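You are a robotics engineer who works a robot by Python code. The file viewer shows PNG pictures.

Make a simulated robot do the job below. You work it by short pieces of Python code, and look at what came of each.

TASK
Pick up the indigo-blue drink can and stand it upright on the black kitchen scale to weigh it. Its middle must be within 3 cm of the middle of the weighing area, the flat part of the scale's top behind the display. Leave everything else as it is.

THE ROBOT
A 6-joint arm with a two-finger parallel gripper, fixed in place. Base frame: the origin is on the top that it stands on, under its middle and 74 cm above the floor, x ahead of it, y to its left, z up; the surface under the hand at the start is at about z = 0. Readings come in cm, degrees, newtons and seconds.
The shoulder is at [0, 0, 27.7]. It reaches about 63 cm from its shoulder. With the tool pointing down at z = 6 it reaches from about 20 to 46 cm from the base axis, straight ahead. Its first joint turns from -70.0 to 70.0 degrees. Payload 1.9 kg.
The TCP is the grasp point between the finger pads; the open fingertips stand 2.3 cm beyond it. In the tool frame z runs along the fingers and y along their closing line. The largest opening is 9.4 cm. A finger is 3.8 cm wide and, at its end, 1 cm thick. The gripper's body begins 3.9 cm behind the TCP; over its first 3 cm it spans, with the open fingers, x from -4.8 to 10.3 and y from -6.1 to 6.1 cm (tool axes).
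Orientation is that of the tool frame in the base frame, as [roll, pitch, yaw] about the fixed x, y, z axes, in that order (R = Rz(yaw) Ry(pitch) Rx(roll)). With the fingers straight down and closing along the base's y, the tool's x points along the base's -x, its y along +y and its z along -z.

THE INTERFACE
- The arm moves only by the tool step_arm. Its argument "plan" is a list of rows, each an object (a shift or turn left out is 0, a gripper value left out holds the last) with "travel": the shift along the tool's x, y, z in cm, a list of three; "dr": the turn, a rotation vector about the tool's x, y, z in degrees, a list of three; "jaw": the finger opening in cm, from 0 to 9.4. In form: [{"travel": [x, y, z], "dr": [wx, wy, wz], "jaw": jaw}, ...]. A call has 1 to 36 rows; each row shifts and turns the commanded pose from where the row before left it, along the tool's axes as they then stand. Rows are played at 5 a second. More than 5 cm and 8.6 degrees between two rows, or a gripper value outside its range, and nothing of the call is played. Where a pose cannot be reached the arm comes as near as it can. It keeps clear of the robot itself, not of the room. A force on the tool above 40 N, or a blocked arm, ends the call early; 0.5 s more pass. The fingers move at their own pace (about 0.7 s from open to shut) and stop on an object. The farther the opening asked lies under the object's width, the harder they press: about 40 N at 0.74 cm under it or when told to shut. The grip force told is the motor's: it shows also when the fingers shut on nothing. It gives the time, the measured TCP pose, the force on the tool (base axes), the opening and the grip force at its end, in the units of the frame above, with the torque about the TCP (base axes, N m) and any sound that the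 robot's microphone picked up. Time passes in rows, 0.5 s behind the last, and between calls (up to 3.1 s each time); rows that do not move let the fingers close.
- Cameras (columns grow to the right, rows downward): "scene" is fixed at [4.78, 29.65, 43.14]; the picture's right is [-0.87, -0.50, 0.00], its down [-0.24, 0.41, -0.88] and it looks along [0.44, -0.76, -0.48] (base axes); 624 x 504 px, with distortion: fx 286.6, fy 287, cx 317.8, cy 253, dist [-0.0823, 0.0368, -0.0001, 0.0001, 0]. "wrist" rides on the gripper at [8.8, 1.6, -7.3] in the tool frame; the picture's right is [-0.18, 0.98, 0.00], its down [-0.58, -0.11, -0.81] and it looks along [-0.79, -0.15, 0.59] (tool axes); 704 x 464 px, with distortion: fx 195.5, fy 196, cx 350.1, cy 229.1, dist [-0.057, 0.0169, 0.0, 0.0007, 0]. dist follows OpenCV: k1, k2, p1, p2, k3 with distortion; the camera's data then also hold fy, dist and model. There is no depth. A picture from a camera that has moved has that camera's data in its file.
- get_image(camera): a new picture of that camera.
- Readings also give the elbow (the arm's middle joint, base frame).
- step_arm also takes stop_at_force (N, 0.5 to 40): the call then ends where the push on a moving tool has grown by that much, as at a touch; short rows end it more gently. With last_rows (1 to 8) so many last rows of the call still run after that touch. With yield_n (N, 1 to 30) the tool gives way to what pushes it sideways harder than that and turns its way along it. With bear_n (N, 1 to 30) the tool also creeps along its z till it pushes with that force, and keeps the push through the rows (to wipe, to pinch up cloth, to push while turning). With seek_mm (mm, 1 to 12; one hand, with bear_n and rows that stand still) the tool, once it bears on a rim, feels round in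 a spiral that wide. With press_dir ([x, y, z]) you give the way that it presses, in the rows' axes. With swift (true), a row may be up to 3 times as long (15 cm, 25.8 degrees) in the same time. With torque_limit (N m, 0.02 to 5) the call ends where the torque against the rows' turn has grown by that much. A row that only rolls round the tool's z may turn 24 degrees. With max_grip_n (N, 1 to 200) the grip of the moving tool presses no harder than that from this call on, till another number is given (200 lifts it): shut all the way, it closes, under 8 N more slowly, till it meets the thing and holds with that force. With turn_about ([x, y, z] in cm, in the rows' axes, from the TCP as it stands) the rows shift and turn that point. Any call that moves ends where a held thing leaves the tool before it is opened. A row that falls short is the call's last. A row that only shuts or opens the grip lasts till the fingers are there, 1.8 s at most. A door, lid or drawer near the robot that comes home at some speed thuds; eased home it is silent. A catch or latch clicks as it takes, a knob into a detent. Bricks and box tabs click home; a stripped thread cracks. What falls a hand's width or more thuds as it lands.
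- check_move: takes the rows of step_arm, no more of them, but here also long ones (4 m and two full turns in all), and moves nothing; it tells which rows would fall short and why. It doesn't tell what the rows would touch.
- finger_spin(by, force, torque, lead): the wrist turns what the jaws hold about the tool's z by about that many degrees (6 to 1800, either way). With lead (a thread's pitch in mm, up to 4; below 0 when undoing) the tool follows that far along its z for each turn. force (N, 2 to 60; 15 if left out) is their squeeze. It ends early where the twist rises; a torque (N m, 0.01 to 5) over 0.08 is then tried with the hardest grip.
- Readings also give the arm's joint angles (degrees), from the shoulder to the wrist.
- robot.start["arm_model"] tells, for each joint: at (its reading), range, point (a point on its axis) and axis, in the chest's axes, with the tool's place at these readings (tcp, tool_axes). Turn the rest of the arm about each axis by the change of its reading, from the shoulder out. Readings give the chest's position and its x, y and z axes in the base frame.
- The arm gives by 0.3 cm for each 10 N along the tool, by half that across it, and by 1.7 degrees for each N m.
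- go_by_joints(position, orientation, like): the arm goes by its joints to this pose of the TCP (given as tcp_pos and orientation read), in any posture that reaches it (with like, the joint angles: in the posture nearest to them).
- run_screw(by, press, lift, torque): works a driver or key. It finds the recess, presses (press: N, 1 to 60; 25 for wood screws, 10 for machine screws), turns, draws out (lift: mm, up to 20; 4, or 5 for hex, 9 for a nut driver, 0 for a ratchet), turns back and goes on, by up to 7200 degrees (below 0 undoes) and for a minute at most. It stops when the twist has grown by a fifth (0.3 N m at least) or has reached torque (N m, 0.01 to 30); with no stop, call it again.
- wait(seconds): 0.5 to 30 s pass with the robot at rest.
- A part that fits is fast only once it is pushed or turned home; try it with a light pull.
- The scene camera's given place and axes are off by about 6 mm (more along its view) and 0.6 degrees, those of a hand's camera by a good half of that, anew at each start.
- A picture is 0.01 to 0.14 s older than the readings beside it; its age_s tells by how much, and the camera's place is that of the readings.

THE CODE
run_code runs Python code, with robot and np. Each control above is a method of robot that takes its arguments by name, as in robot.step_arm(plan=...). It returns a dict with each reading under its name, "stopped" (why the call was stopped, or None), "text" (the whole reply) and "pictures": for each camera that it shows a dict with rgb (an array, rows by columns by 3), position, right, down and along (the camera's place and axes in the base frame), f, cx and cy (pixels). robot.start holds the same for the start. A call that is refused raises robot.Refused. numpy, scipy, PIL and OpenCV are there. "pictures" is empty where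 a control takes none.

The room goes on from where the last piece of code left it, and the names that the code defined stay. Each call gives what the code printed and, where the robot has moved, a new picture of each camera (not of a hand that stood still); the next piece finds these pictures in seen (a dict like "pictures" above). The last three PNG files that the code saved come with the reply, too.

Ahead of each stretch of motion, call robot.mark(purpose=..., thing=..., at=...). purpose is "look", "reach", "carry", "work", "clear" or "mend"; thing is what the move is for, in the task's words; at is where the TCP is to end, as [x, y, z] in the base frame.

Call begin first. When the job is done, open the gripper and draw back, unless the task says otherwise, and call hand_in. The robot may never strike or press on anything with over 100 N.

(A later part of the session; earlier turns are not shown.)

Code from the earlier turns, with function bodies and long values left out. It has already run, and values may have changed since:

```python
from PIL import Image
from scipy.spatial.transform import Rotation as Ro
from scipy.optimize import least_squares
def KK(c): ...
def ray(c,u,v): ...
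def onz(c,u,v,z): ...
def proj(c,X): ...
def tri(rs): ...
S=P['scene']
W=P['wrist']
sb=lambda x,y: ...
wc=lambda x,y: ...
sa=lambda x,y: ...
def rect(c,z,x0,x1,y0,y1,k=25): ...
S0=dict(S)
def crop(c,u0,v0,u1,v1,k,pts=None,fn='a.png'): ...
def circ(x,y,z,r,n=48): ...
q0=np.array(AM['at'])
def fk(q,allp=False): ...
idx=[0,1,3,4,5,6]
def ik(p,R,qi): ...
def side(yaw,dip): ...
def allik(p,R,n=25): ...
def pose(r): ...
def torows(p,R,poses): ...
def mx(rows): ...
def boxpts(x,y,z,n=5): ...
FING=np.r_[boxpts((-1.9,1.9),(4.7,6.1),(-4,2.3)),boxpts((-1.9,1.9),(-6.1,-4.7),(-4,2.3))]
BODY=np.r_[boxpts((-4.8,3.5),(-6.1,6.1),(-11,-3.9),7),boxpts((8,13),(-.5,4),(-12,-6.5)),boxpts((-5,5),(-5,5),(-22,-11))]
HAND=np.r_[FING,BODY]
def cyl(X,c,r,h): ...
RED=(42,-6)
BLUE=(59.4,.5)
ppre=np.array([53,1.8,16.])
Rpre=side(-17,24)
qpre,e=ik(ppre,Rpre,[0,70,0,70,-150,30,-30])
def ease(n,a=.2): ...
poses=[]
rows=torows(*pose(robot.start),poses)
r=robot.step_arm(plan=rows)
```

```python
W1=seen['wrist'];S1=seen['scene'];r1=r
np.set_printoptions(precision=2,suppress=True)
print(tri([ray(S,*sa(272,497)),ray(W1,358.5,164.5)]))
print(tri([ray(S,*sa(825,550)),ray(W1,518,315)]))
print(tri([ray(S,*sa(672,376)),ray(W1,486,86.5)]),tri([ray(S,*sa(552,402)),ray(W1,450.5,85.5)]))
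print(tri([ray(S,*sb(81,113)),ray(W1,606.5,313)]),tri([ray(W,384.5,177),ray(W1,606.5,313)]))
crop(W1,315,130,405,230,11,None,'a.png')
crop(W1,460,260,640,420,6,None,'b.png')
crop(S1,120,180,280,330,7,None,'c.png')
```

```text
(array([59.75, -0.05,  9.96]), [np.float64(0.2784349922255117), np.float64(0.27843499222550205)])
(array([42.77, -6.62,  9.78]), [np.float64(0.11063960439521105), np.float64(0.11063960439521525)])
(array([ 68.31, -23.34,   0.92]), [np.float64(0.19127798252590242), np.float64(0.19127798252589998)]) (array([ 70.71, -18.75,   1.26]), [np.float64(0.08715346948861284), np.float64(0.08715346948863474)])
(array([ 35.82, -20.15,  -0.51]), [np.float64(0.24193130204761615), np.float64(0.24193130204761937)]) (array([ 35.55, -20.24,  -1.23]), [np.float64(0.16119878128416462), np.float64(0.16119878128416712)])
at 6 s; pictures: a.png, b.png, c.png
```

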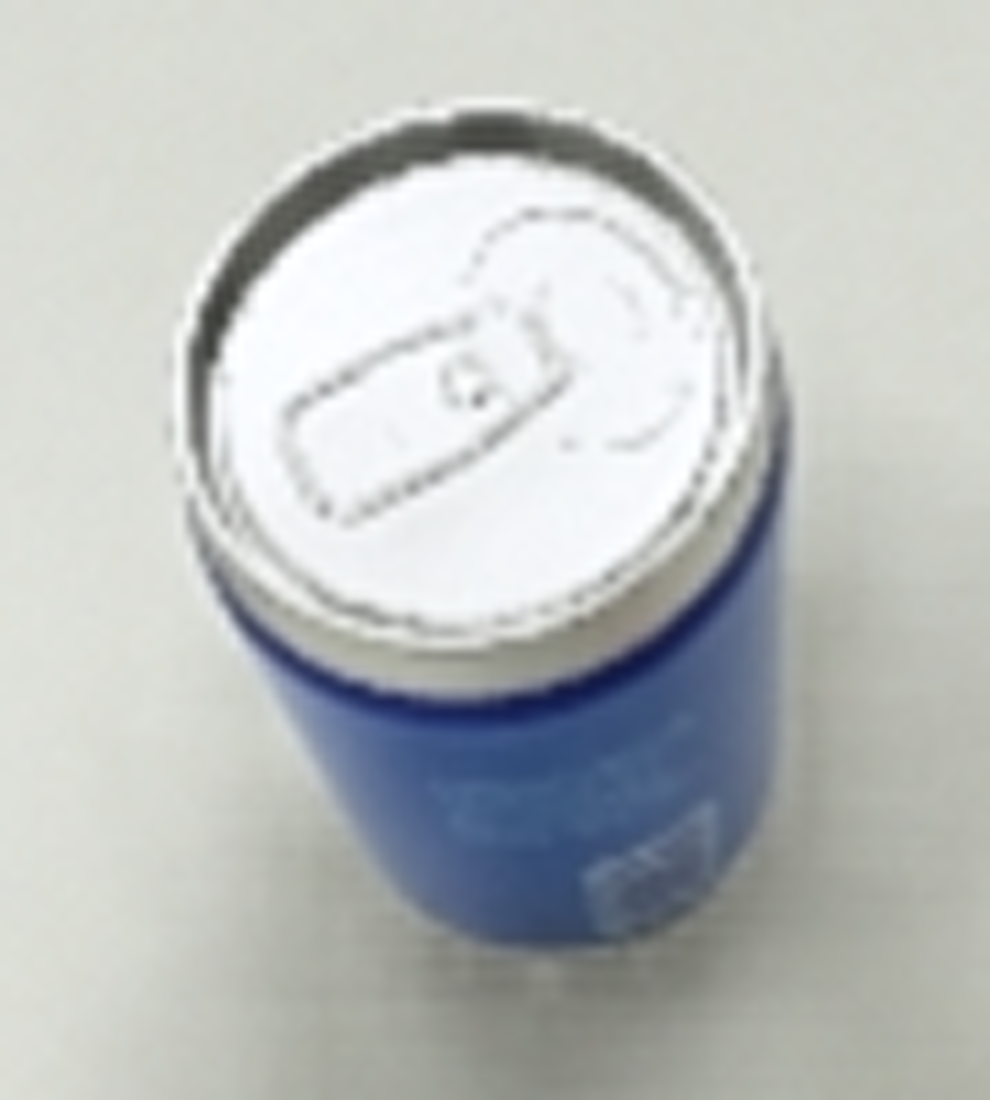

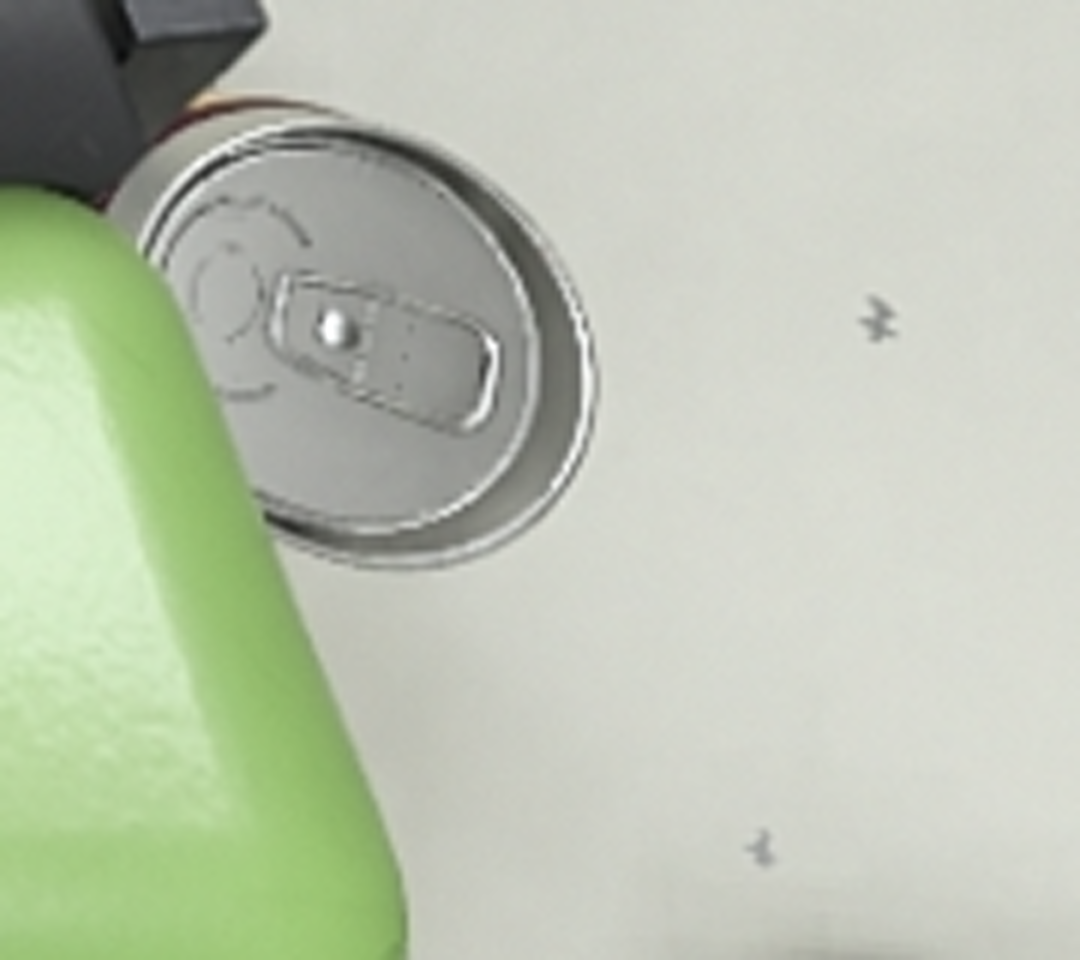

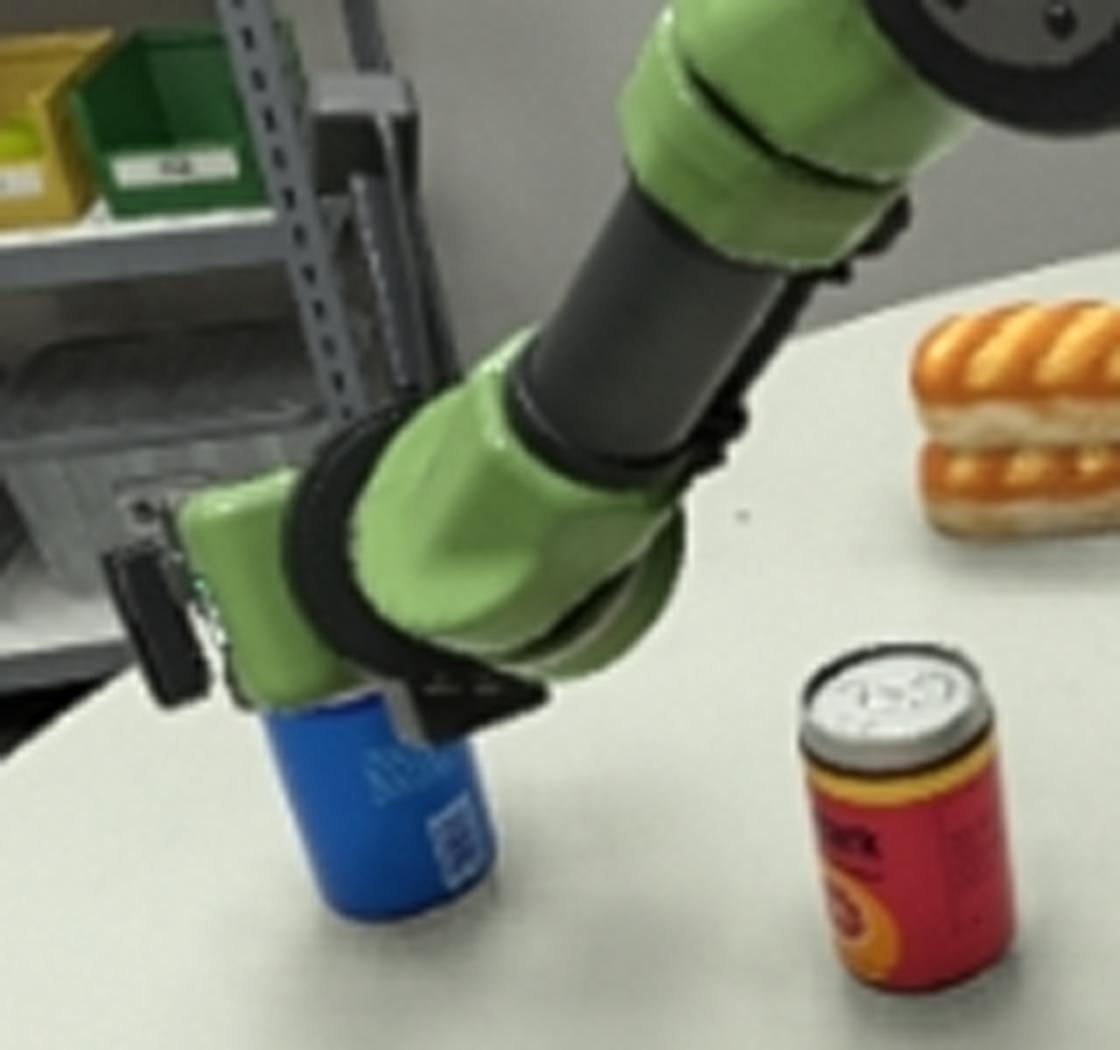

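```python
def adj(c,x):
    B=np.c_[c['right'],c['down'],c['along']]
    B2=B@Ro.from_rotvec(np.radians(x[3:])).as_matrix()
    d=dict(c);d['position']=np.array(c['position'])+B@x[:3];d['right'],d['down'],d['along']=B2.T;return d
wa=lambda x,y:(315+(x+.5)/11-.5,130+(y+.5)/11-.5)
sf=lambda x,y:(360+(x+.5)/8-.5,130+(y+.5)/8-.5)
CAM={'S':S,'W':W,'W1':W1}
OBS={'d1':[('S',sb(286,425)),('W',wc(822,547))],'d2':[('S',sb(378,402)),('W',wc(769,492))],'d3':[('S',sb(470,587)),('W',wc(989,265))],'d4':[('S',sb(371,609)),('W',wc(1036,338))],
'T':[('S',sb(458,678)),('W',wc(1131,183))],
's1':[('S',sb(165,322)),('W',wc(662,704)),('W1',(586.6,401.2))],'s2':[('S',sb(81,113)),('W',(384.5,177)),('W1',(606,313))],
's3':[('S',sa(672,376)),('W1',(486,86.5))],'s4':[('S',sa(552,402)),('W1',(450.5,85.5))],'s5':[('S',sa(1202,510)),('W1',(626,232))],
'blue':[('S',sa(270,495)),('W1',wa(470,357))],'red':[('S',sa(825,553)),('W1',(516,314.3))]}
names=list(OBS)
X0=np.array([tri([ray(CAM[c],*uv) for c,uv in OBS[n]])[0] for n in names])
def res(x):
    cs={'S':adj(S,x[:6]),'W':adj(W,x[6:12]),'W1':adj(W1,x[6:12])}
    X=x[12:].reshape(-1,3);o=[x[:3]/np.array([.4,.4,.7]),x[3:6]/.4,x[6:9]/np.array([.22,.22,.4]),x[9:12]/.3]
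    for n,p in zip(names,X):
        for c,uv in OBS[n]: o.append((proj(cs[c],p)[0]-uv)/.6)
        if n[0]=='s': o.append([p[2]/.1])
    o.append((proj(cs['S'],[19.3,-18.4,21.83])[0]-sf(155,780))/1)
    o.append((proj(cs['S'],[15.5,-18.4,21.83])[0]-sf(316,818))/1)
    return np.concatenate(o)
sol=least_squares(res,np.r_[np.zeros(12),X0.ravel()]);xx=sol.x
print(xx[:12],sol.cost)
for n,p in zip(names,xx[12:].reshape(-1,3)):print(n,p)
Sa=adj(S0,xx[:6]);W1a=adj(W1,xx[6:12]);Wa=adj(W,xx[6:12])
b=xx[12:].reshape(-1,3)[names.index('blue')]
m=np.r_[circ(b[0],b[1],b[2],2.6),circ(b[0],b[1],.8,2.85),circ(b[0],b[1],0,2.4)]
crop(W1a,315,130,405,230,11,m,'a.png');crop(Sa,140,255,210,325,14,m,'b.png')
zs=xx[12:].reshape(-1,3)[:4,2].mean()
Image.fromarray(np.hstack([rect(Sa,zs,0,30,-30,2),rect(Wa,zs,0,30,-30,2)])).save('c.png')
```

```text
[ 0.01  0.02  0.97 -0.2   0.18 -0.22  0.08  0.34 -0.58 -0.38  0.27  0.18] 6.311258812133252
d1 [22.89 -9.43  1.73]
d2 [ 21.15 -11.23   1.77]
d3 [16.92 -6.91  1.7 ]
d4 [18.63 -5.2   1.7 ]
T [16.01 -4.3   1.78]
s1 [ 28.28 -13.01  -0.05]
s2 [ 35.14 -19.87  -0.01]
s3 [ 68.46 -24.35   0.01]
s4 [ 71.28 -19.96   0.01]
s5 [ 42.25 -27.05  -0.01]
blue [59.74 -0.37  9.52]
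red [42.06 -6.64  9.77]
at 6 s; pictures: a.png, b.png, c.png
```

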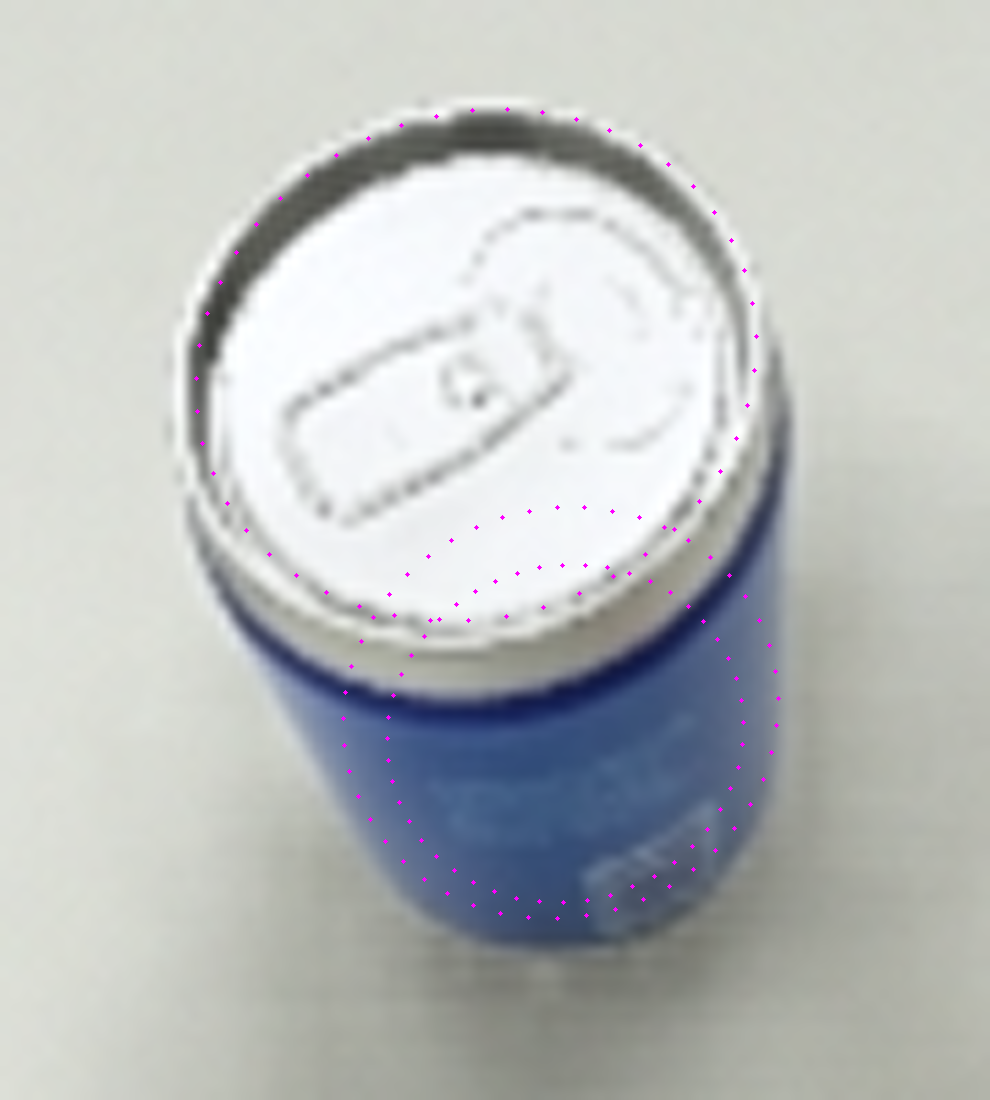

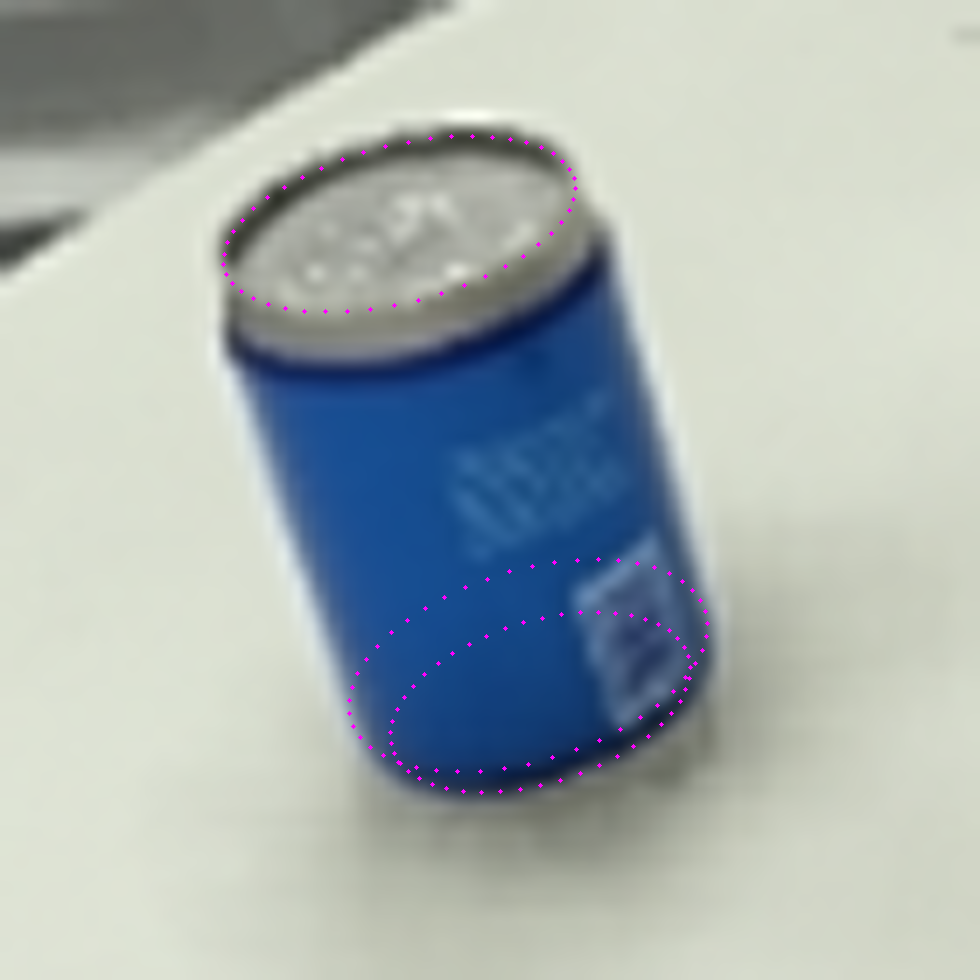

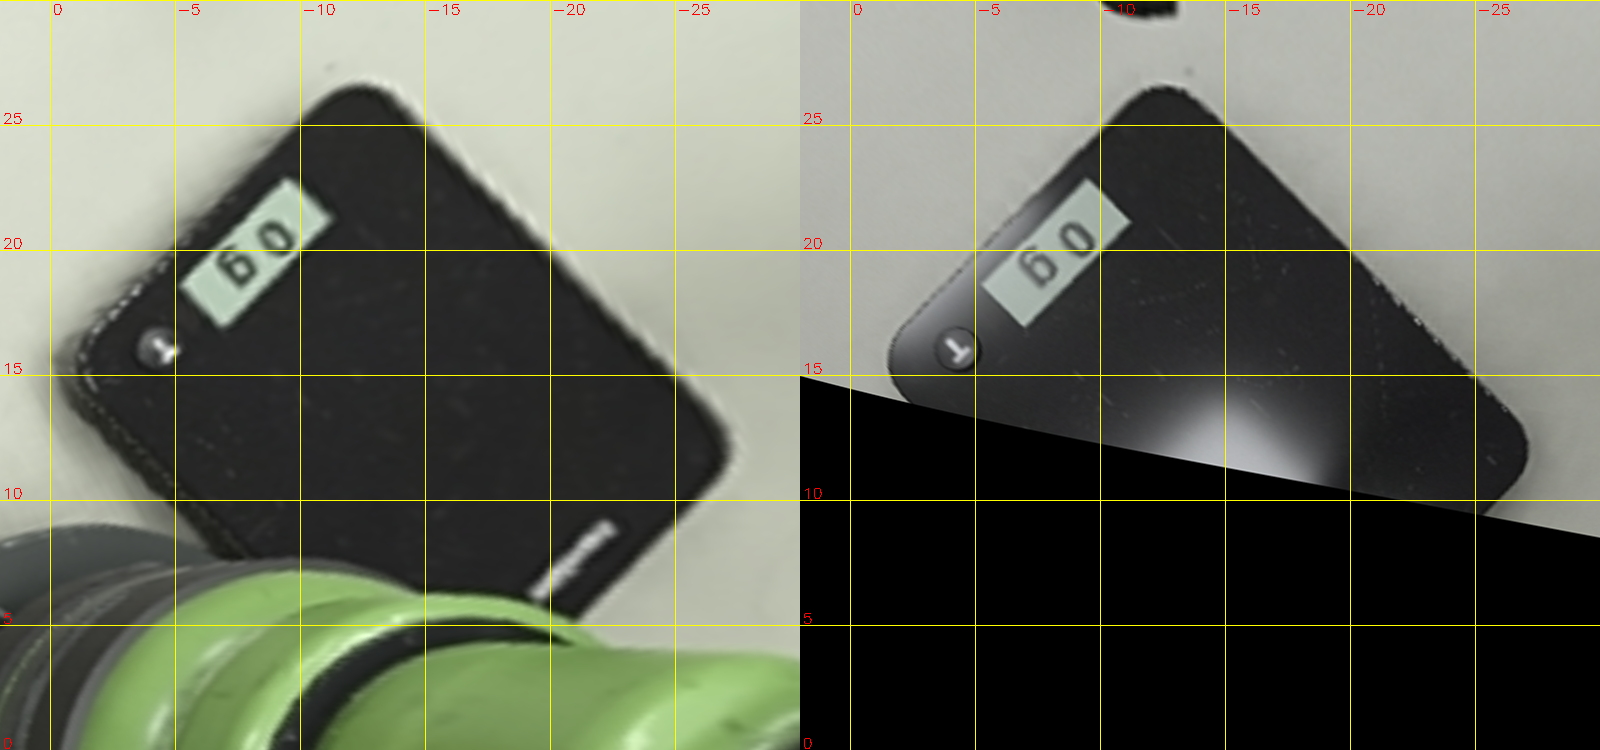

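```python
BLUE=(59.4,-.15);RED=(42.2,-6.6)
pg=np.array([58.8,-.05,6.3]);Rg=side(-10,20)
p1,R1=pose(r1);q=np.array(r1['joint angles'])
from scipy.spatial.transform import Slerp
sl=Slerp([0,1],Ro.from_matrix([R1,Rg]));c1=np.array([55.3,.6,10.2])
poses=[]
for s in ease(13,.3):
    p=(1-s)**2*p1+2*s*(1-s)*c1+s*s*pg;R=sl(min(s,1)).as_matrix();poses.append((p,R))
    q,e=ik(p,R,q);X=HAND@R.T+p
    print(p,q[idx].round(),round(e,2),round(X[:,2].min(),1),round(cyl(X,RED,2.9,10),1),round(cyl(FING@R.T+p,BLUE,2.9,10),1),round(cyl(BODY@R.T+p,BLUE,2.9,10),1))
rows=torows(p1,R1,poses);print(mx(rows));print(robot.check_move(plan=rows)['text'])
tips=np.array([[x,y,z] for x in(-1.9,1.9) for y in(-4.7,4.7) for z in (2.3,0,-2)])@R1.T+p1
crop(W1,200,120,520,300,4,tips,'a.png');crop(W1a,200,120,520,300,4,tips,'b.png')
```

```text
[53.06  1.92 15.69] [  -9.   64.   76. -143.   39.  -40.] 0.0 12.9 4.0 5.1 9.7
[53.25  1.81 15.22] [  -9.   66.   75. -144.   39.  -40.] 0.0 12.4 3.7 4.7 9.2
[53.59  1.63 14.45] [  -9.   67.   74. -146.   39.  -38.] 0.0 11.6 3.2 4.1 8.6
[54.09  1.38 13.39] [  -8.   70.   71. -148.   39.  -37.] 0.0 10.5 2.6 3.4 7.6
[54.67  1.13 12.26] [  -7.   73.   67. -150.   38.  -36.] 0.0 9.3 2.0 2.8 6.6
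[55.28  0.89 11.17] [  -7.   76.   63. -152.   37.  -35.] 0.0 8.2 1.5 2.3 5.6
[55.92  0.67 10.12] [  -6.   80.   59. -153.   36.  -34.] 0.0 7.1 1.2 1.9 4.6
[56.59  0.47  9.11] [  -5.   83.   53. -153.   34.  -34.] 0.0 6.0 1.0 1.8 3.6
[57.28  0.28  8.15] [  -5.   88.   46. -152.   31.  -35.] 0.0 5.0 1.0 1.8 2.6
[57.93  0.13  7.32] [  -4.   92.   38. -149.   27.  -37.] 0.0 4.2 1.2 1.8 1.6
[58.41  0.03  6.74] [  -4.   96.   30. -145.   24.  -40.] 0.0 3.6 1.4 1.8 1.0
[58.7  -0.03  6.41] [  -4.   99.   23. -138.   20.  -46.] 0.0 3.2 1.5 1.8 0.7
[58.8  -0.05  6.3 ] [  -4.  101.   19. -133.   19.  -51.] 0.0 3.1 1.5 1.8 0.6
(np.float64(1.2990669681494726), np.float64(0.8919579525782091))
every row is in reach
at 6 s; pictures: scene, wrist, a.png, b.png
```

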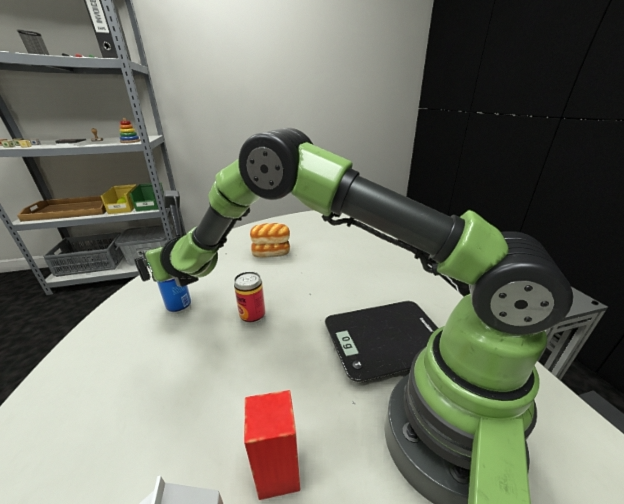

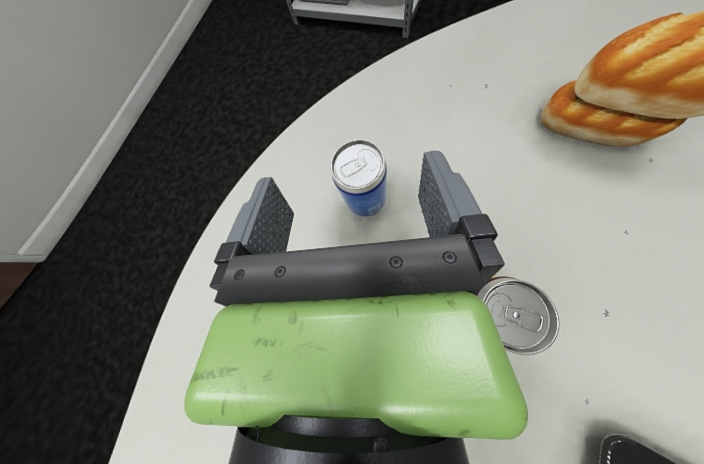

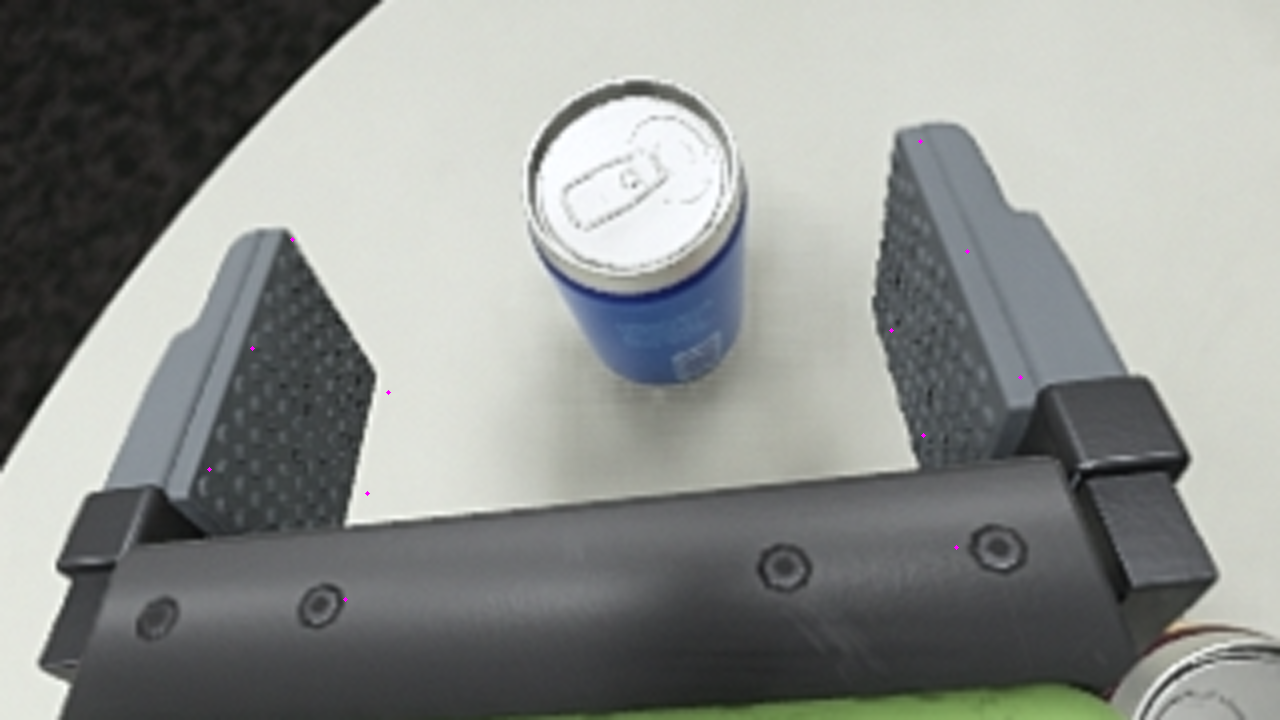

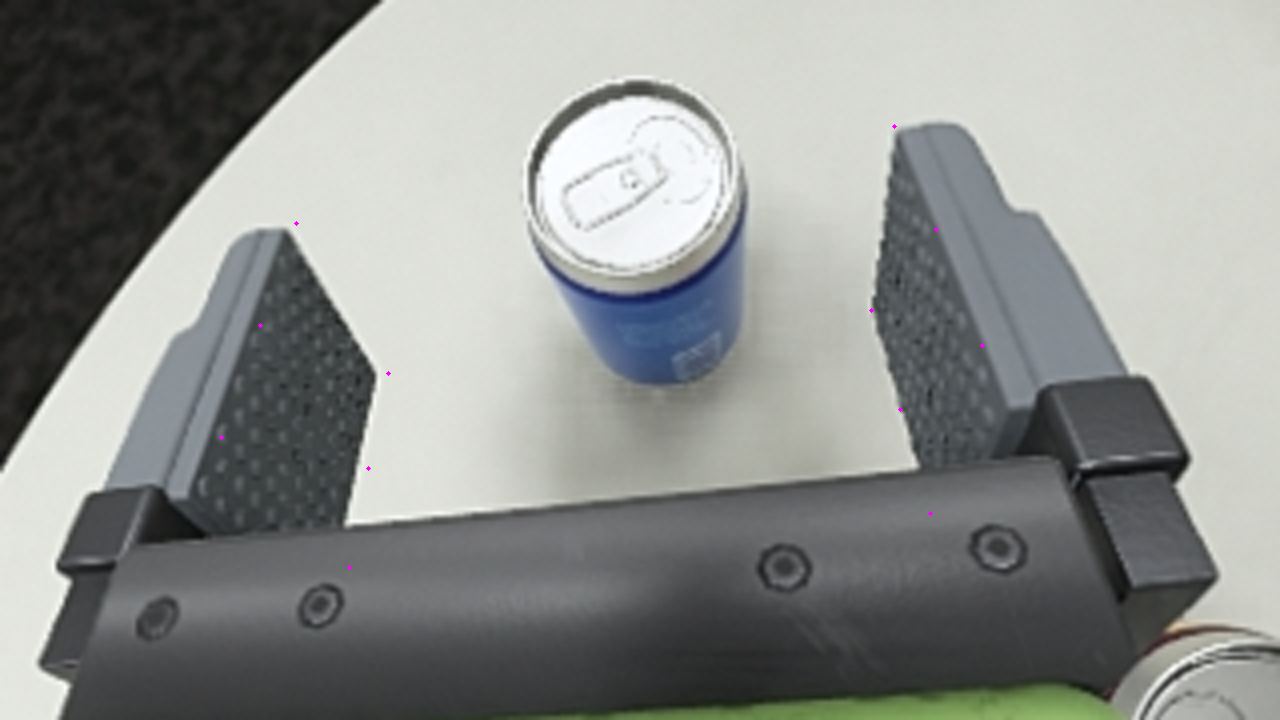

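```python
pg=np.array([58.85,-.05,6.5]);c1=np.array([56.2,.6,11.3])
poses=[((1-s)**2*p1+2*s*(1-s)*c1+s*s*pg,sl(min(s,1)).as_matrix()) for s in ease(13,.3)]
rows=torows(p1,R1,poses);t=robot.check_move(plan=rows)['text'];print(t)
if 'every row' in t:
    robot.mark(purpose='reach',thing='indigo-blue drink can',at=pg.tolist())
    r=robot.step_arm(plan=rows);print(r['text'])
```

```text
every row is in reach
time_s: 9.2
tcp_pos: [58.8, -0.27, 6.69]
orientation: [179.9, -69.7, -9.9]
ft_force: [0.6, -0.3, 0.9]
torque: [0.03, -0.04, 0.0]
finger_gap: 9.41
grasp_force: 0.0
joint angles: [-3.4, 98.8, 0.0, 23.9, -137.8, 20.0, -46.3]
elbow: [25.35, 1.7, 21.49]
joints allow a turn about the tool's z of: [220.0, -130.0]
chest position: [-0.01, -0.02, 27.64]
chest axes: [[1.0, 0.0, 0.0], [0.0, 1.0, 0.0], [0.0, 0.0, 1.0]]
at 9 s; pictures: scene, wrist
```

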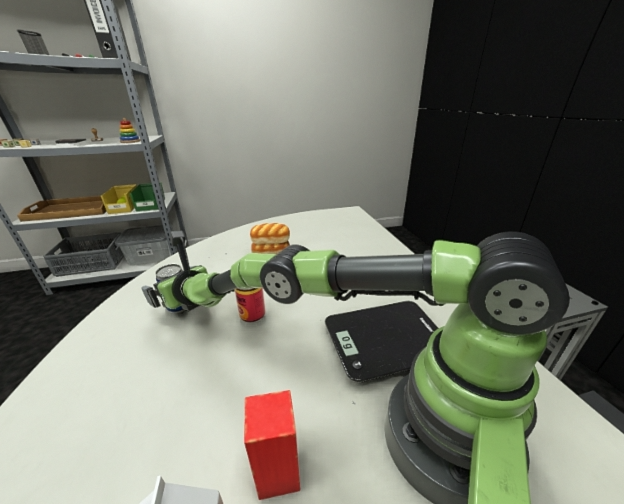

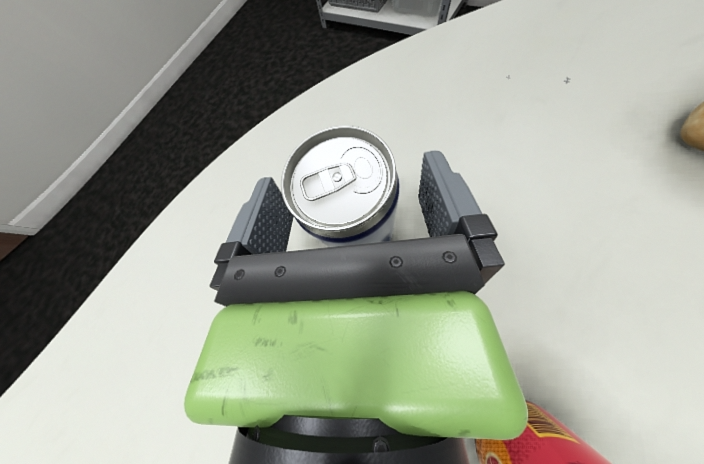

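```python
r2=r;W2=seen['wrist'];W2a=adj(W2,xx[6:12]*.75);p2,R2=pose(r2)
x,e=tri([ray(adj(W1,xx[6:12]*.75),*wa(468,382)),ray(W2a,337,176)]);print(x,e)
print([onz(W2a,337,176,z) for z in (9,9.5,10)])
cen=np.array([x[0],x[1],p2[2]]);print(R2.T@(cen-p2))
crop(W2a,240,100,480,270,5,np.r_[circ(x[0],x[1],x[2]+.3,2.6),circ(x[0],x[1],x[2]-1,2.9)],'a.png')
```

```text
[60.15 -0.33  8.65] [np.float64(0.02472309786244388), np.float64(0.0247230978624477)]
[array([59.95, -0.37,  9.  ]), array([59.62, -0.42,  9.5 ]), array([59.3 , -0.47, 10.  ])]
[ 0.46 -0.17  1.26]
at 9 s; pictures: a.png
```

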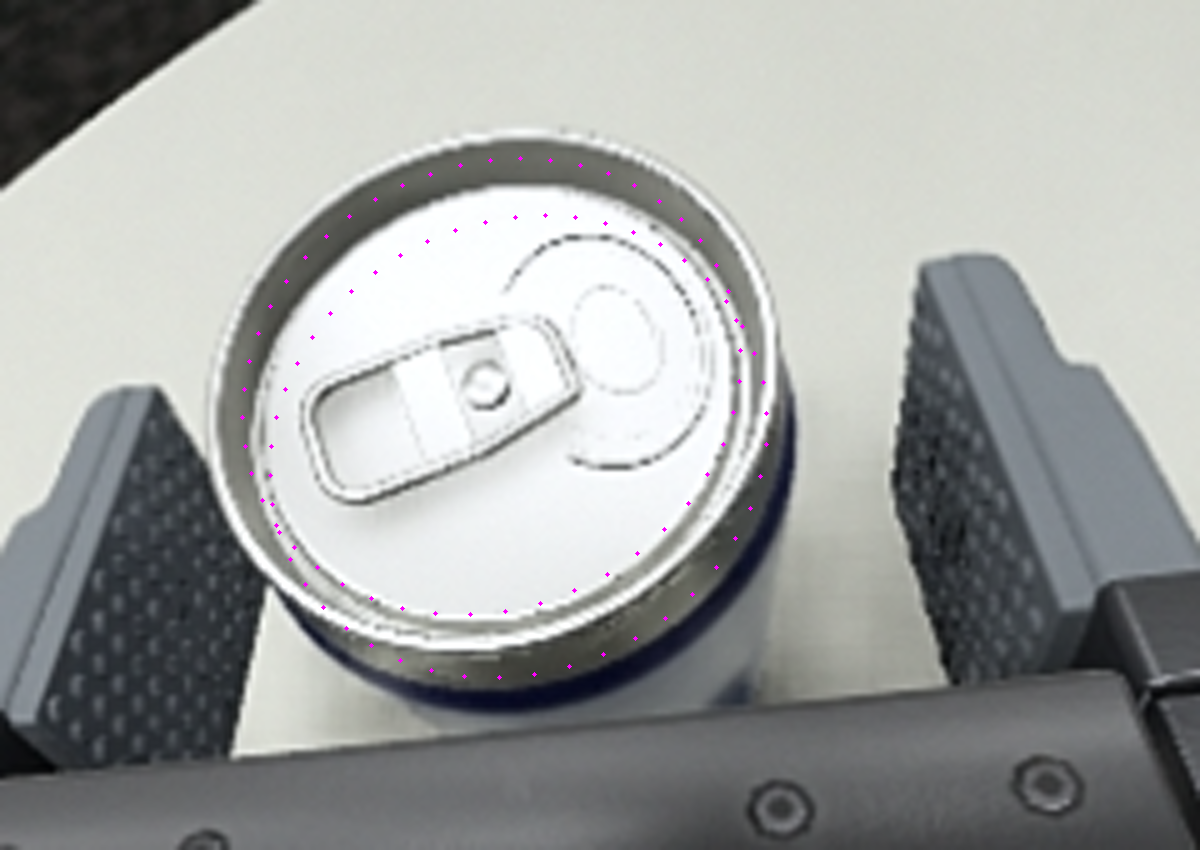

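```python
robot.mark(purpose='reach',thing='indigo-blue drink can',at=p2.tolist())
r=robot.step_arm(plan=[{'jaw':0}],max_grip_n=25);print(r['text'])
```

```text
time_s: 11.2
tcp_pos: [58.8, -0.28, 6.68]
orientation: [-179.9, -69.8, -9.7]
ft_force: [1.4, 0.7, 0.7]
mean force: [0.08, -0.09, -0.14]
torque: [0.05, 0.01, 0.0]
finger_gap: 5.77
grasp_force: 23.5
joint angles: [-3.2, 98.6, 0.0, 24.5, -140.3, 19.8, -43.9]
elbow: [24.77, 1.39, 21.55]
joints allow a turn about the tool's z of: [220.0, -130.0]
chest position: [-0.01, -0.02, 27.64]
chest axes: [[1.0, 0.0, 0.0], [0.0, 1.0, 0.0], [0.0, 0.0, 1.0]]
at 11 s; pictures: scene, wrist
```

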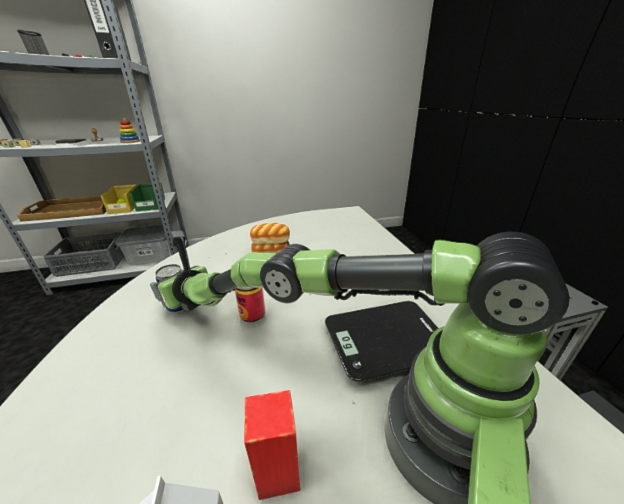

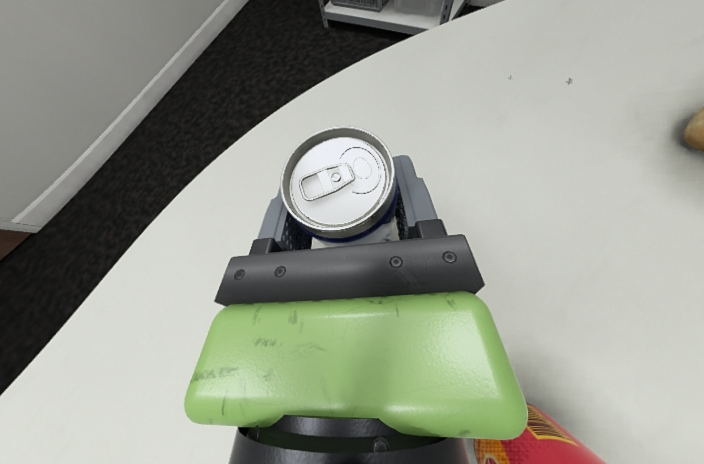

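```python
from scipy.interpolate import BSpline
r3=r;p3,R3=pose(r3);W3=seen['wrist']
TG=np.array([12.4,-15.7]);YAW=-130;DIP=20.2
dv=np.array([np.cos(np.radians(YAW)),np.sin(np.radians(YAW))]);pt=TG-.9*dv
CANT=(np.vstack([circ(59.7,-.4,z,2.9,24) for z in(0,5,9.8)])-p3)@R3
def path(cp,n,a=.2,wy=.42):
    cp=np.array(cp,float);k=min(3,len(cp)-1);sp=BSpline(np.r_[[0]*k,np.linspace(0,1,len(cp)-k+1),[1]*k],cp,k)
    u=np.linspace(0,1,600);V=sp(u);L=np.r_[0,np.cumsum(np.linalg.norm(np.diff(V,axis=0)*[1,1,1,wy],axis=1))]
    return [(v[:3],side(v[3],DIP)) for v in sp(np.interp(ease(n,a)*L[-1],L,u))]
cp=[[*p3,-9.7],[58.6,-.2,10,-13],[56,0,19,-23],[46,-4,22,-42],[32,-11,21,-74],[18,-15.2,17.5,-114],[*pt,14,-130],[*pt,11,-130]]
poses=path(cp,36);q=np.array(r3['joint angles'])
for p,R in poses:
    q,e=ik(p,R,q);X=HAND@R.T+p;C=CANT@R.T+p
    print(p,q[idx].round(),round(e,2),'canz',round(C[:,2].min(),1),'red',round(cyl(X,RED,2.9,10),1),round(cyl(C,RED,2.9,10),1),'box',round(cyl(X,(19,15.5),4.5,12),1),'base',round(np.hypot(X[:,0],X[:,1]).min(),1))
rows=torows(p3,R3,poses);print(mx(rows));print(robot.check_move(plan=rows)['text'])
```

```text
[58.79 -0.28  6.86] [  -3.   98.   26. -140.   20.  -44.] 0.0 canz 0.2 red 1.2 12.8 box 15.4 base 35.9
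[58.74 -0.26  7.39] [  -3.   96.   29. -142.   22.  -43.] 0.0 canz 0.7 red 1.4 12.7 box 15.3 base 35.9
[58.63 -0.24  8.27] [  -4.   93.   34. -143.   24.  -42.] 0.0 canz 1.6 red 1.5 12.6 box 15.3 base 35.7
[58.42 -0.23  9.48] [  -4.   89.   39. -143.   27.  -43.] 0.0 canz 2.8 red 1.5 12.4 box 15.1 base 35.5
[58.05 -0.22 11.01] [  -5.   84.   45. -141.   29.  -44.] 0.0 canz 4.3 red 1.5 12.1 box 15.0 base 35.1
[57.46 -0.25 12.81] [  -6.   79.   51. -139.   33.  -46.] 0.0 canz 6.1 red 2.5 11.5 box 15.0 base 34.6
[56.57 -0.37 14.83] [  -7.   74.   58. -136.   36.  -48.] 0.0 canz 8.1 red 3.8 10.6 box 15.0 base 33.9
[55.32 -0.63 16.83] [  -8.   69.   65. -133.   40.  -51.] 0.0 canz 10.1 red 4.9 9.3 box 15.0 base 32.9
[53.77 -1.08 18.46] [  -9.   64.   71. -131.   44.  -53.] 0.0 canz 11.8 red 5.6 7.8 box 14.9 base 31.8
[51.97 -1.7  19.66] [  -9.   60.   78. -129.   49.  -53.] 0.0 canz 13.0 red 6.5 6.4 box 14.7 base 30.6
[50.05 -2.45 20.46] [ -10.   56.   84. -128.   53.  -53.] 0.0 canz 13.8 red 7.3 5.2 box 14.4 base 29.4
[48.09 -3.27 20.96] [ -10.   53.   89. -127.   57.  -53.] 0.0 canz 14.3 red 7.8 4.5 box 14.1 base 28.3
[46.11 -4.14 21.26] [ -11.   51.   94. -126.   62.  -52.] 0.0 canz 14.6 red 8.2 4.6 box 13.8 base 27.2
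[44.16 -5.04 21.41] [ -11.   49.   98. -124.   65.  -52.] 0.0 canz 14.7 red 8.5 4.7 box 13.4 base 26.4
[42.23 -5.95 21.46] [ -11.   47.  102. -123.   69.  -51.] 0.0 canz 14.8 red 8.8 4.8 box 13.1 base 25.6
[40.32 -6.85 21.43] [ -11.   46.  106. -121.   72.  -50.] 0.0 canz 14.8 red 8.9 4.8 box 12.9 base 25.0
[38.44 -7.73 21.33] [ -11.   45.  109. -119.   75.  -49.] 0.0 canz 14.7 red 8.8 4.7 box 12.6 base 24.5
[36.57 -8.58 21.18] [ -11.   44.  112. -117.   77.  -47.] 0.0 canz 14.5 red 8.6 4.5 box 12.2 base 24.1
[34.72 -9.4  20.97] [ -10.   44.  114. -115.   79.  -46.] 0.0 canz 14.3 red 8.3 4.8 box 11.9 base 23.9
[ 32.89 -10.17  20.72] [ -10.   44.  116. -113.   81.  -45.] 0.0 canz 14.0 red 8.2 5.9 box 11.5 base 23.5
[ 31.08 -10.89  20.43] [  -9.   43.  118. -110.   83.  -43.] 0.0 canz 13.7 red 8.2 7.3 box 11.2 base 22.6
[ 29.29 -11.56  20.1 ] [  -8.   44.  120. -108.   84.  -42.] 0.0 canz 13.4 red 8.4 9.0 box 10.8 base 21.7
[ 27.52 -12.18  19.73] [  -7.   44.  122. -105.   85.  -40.] 0.0 canz 13.1 red 8.9 10.6 box 10.5 base 20.9
[ 25.77 -12.75  19.32] [  -6.   44.  123. -102.   86.  -38.] 0.0 canz 12.6 red 9.6 12.4 box 10.2 base 20.1
[ 24.03 -13.27  18.87] [ -5.  45. 124. -99.  86. -36.] 0.0 canz 12.2 red 10.5 14.1 box 9.8 base 19.4
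[ 22.31 -13.74  18.36] [ -4.  46. 126. -97.  86. -33.] 0.0 canz 11.7 red 11.3 15.9 box 9.5 base 18.6
[ 20.61 -14.14  17.79] [ -2.  47. 127. -94.  85. -31.] 0.0 canz 11.1 red 11.8 17.6 box 9.2 base 17.7
[ 18.93 -14.48  17.15] [ -0.  48. 127. -91.  85. -29.] 0.0 canz 10.5 red 12.1 19.4 box 8.9 base 16.8
[ 17.28 -14.73  16.4 ] [  2.  50. 128. -89.  84. -26.] 0.0 canz 9.7 red 12.6 21.1 box 8.5 base 16.0
[ 15.82 -14.89  15.57] [  3.  52. 129. -86.  82. -23.] 0.0 canz 8.9 red 12.7 22.5 box 8.2 base 15.1
[ 14.65 -14.98  14.66] [  5.  54. 129. -84.  81. -20.] 0.0 canz 8.0 red 12.2 23.7 box 8.0 base 14.5
[ 13.79 -15.01  13.66] [  6.  57. 129. -83.  79. -18.] 0.0 canz 7.0 red 11.7 24.5 box 7.7 base 14.0
[ 13.26 -15.02  12.64] [  7.  59. 128. -82.  78. -16.] 0.0 canz 6.0 red 11.0 25.1 box 7.4 base 13.7
[ 13.04 -15.01  11.76] [  7.  61. 127. -82.  77. -14.] 0.0 canz 5.1 red 10.5 25.3 box 7.1 base 13.5
[ 12.98 -15.01  11.19] [  7.  63. 126. -82.  77. -13.] 0.0 canz 4.5 red 10.3 25.3 box 6.9 base 13.5
[ 12.98 -15.01  11.  ] [  7.  63. 126. -82.  77. -13.] 0.0 canz 4.3 red 10.2 25.4 box 6.9 base 13.5
(np.float64(2.376759658796133), np.float64(4.963984083447719))
every row is in reach
at 11 s; pictures: scene, wrist
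```

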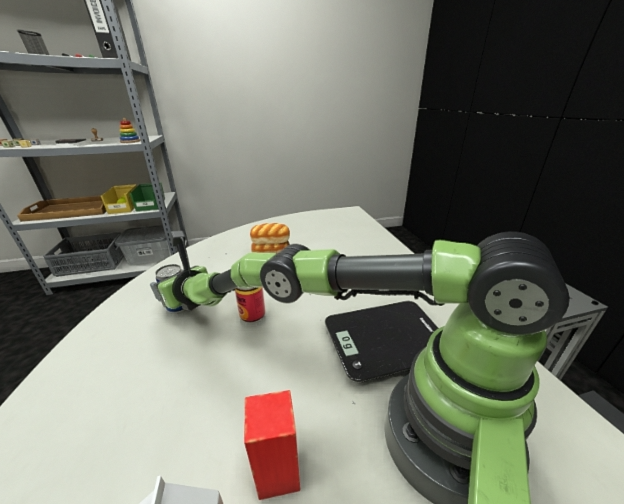

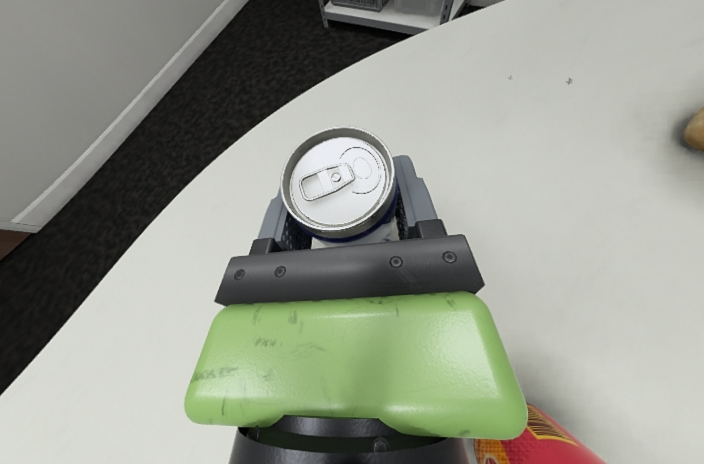

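```python
poses=path(cp,31);rows=torows(p3,R3,poses);print(mx(rows))
robot.mark(purpose='carry',thing='indigo-blue drink can',at=[float(pt[0]),float(pt[1]),11.])
r=robot.step_arm(plan=rows);print(r['text'])
```

```text
(np.float64(2.753945024143998), np.float64(5.761160526396969))
time_s: 17.7
tcp_pos: [12.91, -14.68, 11.06]
orientation: [-179.3, -70.1, -130.9]
ft_force: [-0.5, -0.4, -2.6]
torque: [0.03, -0.01, -0.02]
finger_gap: 5.73
grasp_force: 23.5
joint angles: [6.7, 63.3, 0.0, 126.2, -81.4, 76.7, -12.6]
elbow: [23.96, -2.58, 37.19]
joints allow a turn about the tool's z of: [180.0, -160.0]
chest position: [-0.01, -0.02, 27.64]
chest axes: [[1.0, 0.0, 0.0], [0.0, 1.0, 0.0], [0.0, 0.0, 1.0]]
at 18 s; pictures: scene, wrist
```

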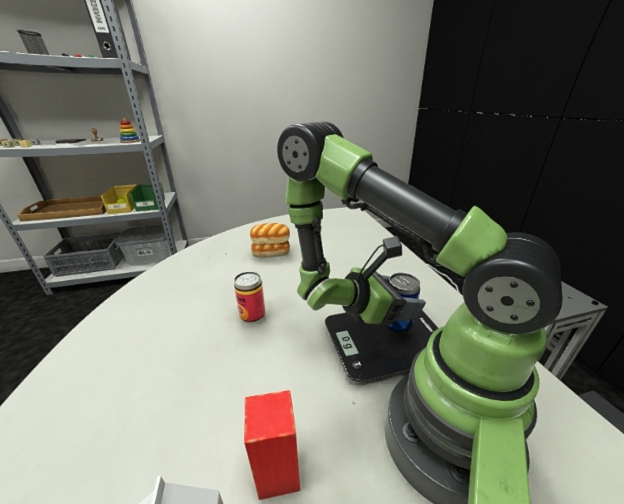

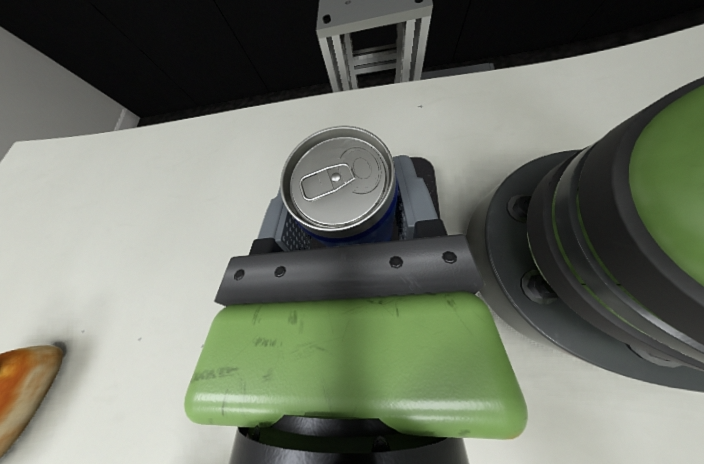

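```python
r4=r;p4,R4=pose(r4);Rp=side(-130.5,DIP);sl=Slerp([0,1],Ro.from_matrix([R4,Rp]))
zs_=[10.6,10.1,9.6,9.2,8.9,8.7,8.5,8.35,8.2,8.05,7.9,7.75]
poses=[]
for i,z in enumerate(zs_):
    s=min(1,(i+1)/4);poses.append((np.r_[p4[:2]*(1-s)+pt*s,z],sl(s).as_matrix()))
robot.mark(purpose='carry',thing='indigo-blue drink can',at=[float(pt[0]),float(pt[1]),8.4])
r=robot.step_arm(plan=torows(p4,R4,poses),stop_at_force=3);print(r['text'])
crop(r['pictures']['scene'],300,240,470,400,7,None,'a.png')
```

```text
time_s: 20.2
tcp_pos: [12.92, -14.9, 8.59]
orientation: [179.8, -69.5, -130.2]
ft_force: [0.8, 0.6, 0.1]
torque: [-0.03, 0.03, 0.02]
finger_gap: 5.73
grasp_force: 23.2
joint angles: [7.6, 69.0, 0.0, 122.4, -82.5, 75.0, -10.3]
elbow: [24.6, -3.25, 34.57]
joints allow a turn about the tool's z of: [180.0, -160.0]
chest position: [-0.01, -0.02, 27.64]
chest axes: [[1.0, 0.0, 0.0], [0.0, 1.0, 0.0], [0.0, 0.0, 1.0]]
stopped in row 10: the force on the tool changed by as much as was asked; the commanded pose now lies on the row's line, as far along as the tool got
Traceback (most recent call last):
  File "code16", line 9, in <module>
    crop(r['pictures']['scene'],300,240,470,400,7,None,'a.png')
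         ~~~~~~~~~~~~~^^^^^^^^^
KeyError: 'scene'
at 20 s; pictures: scene, wrist
```

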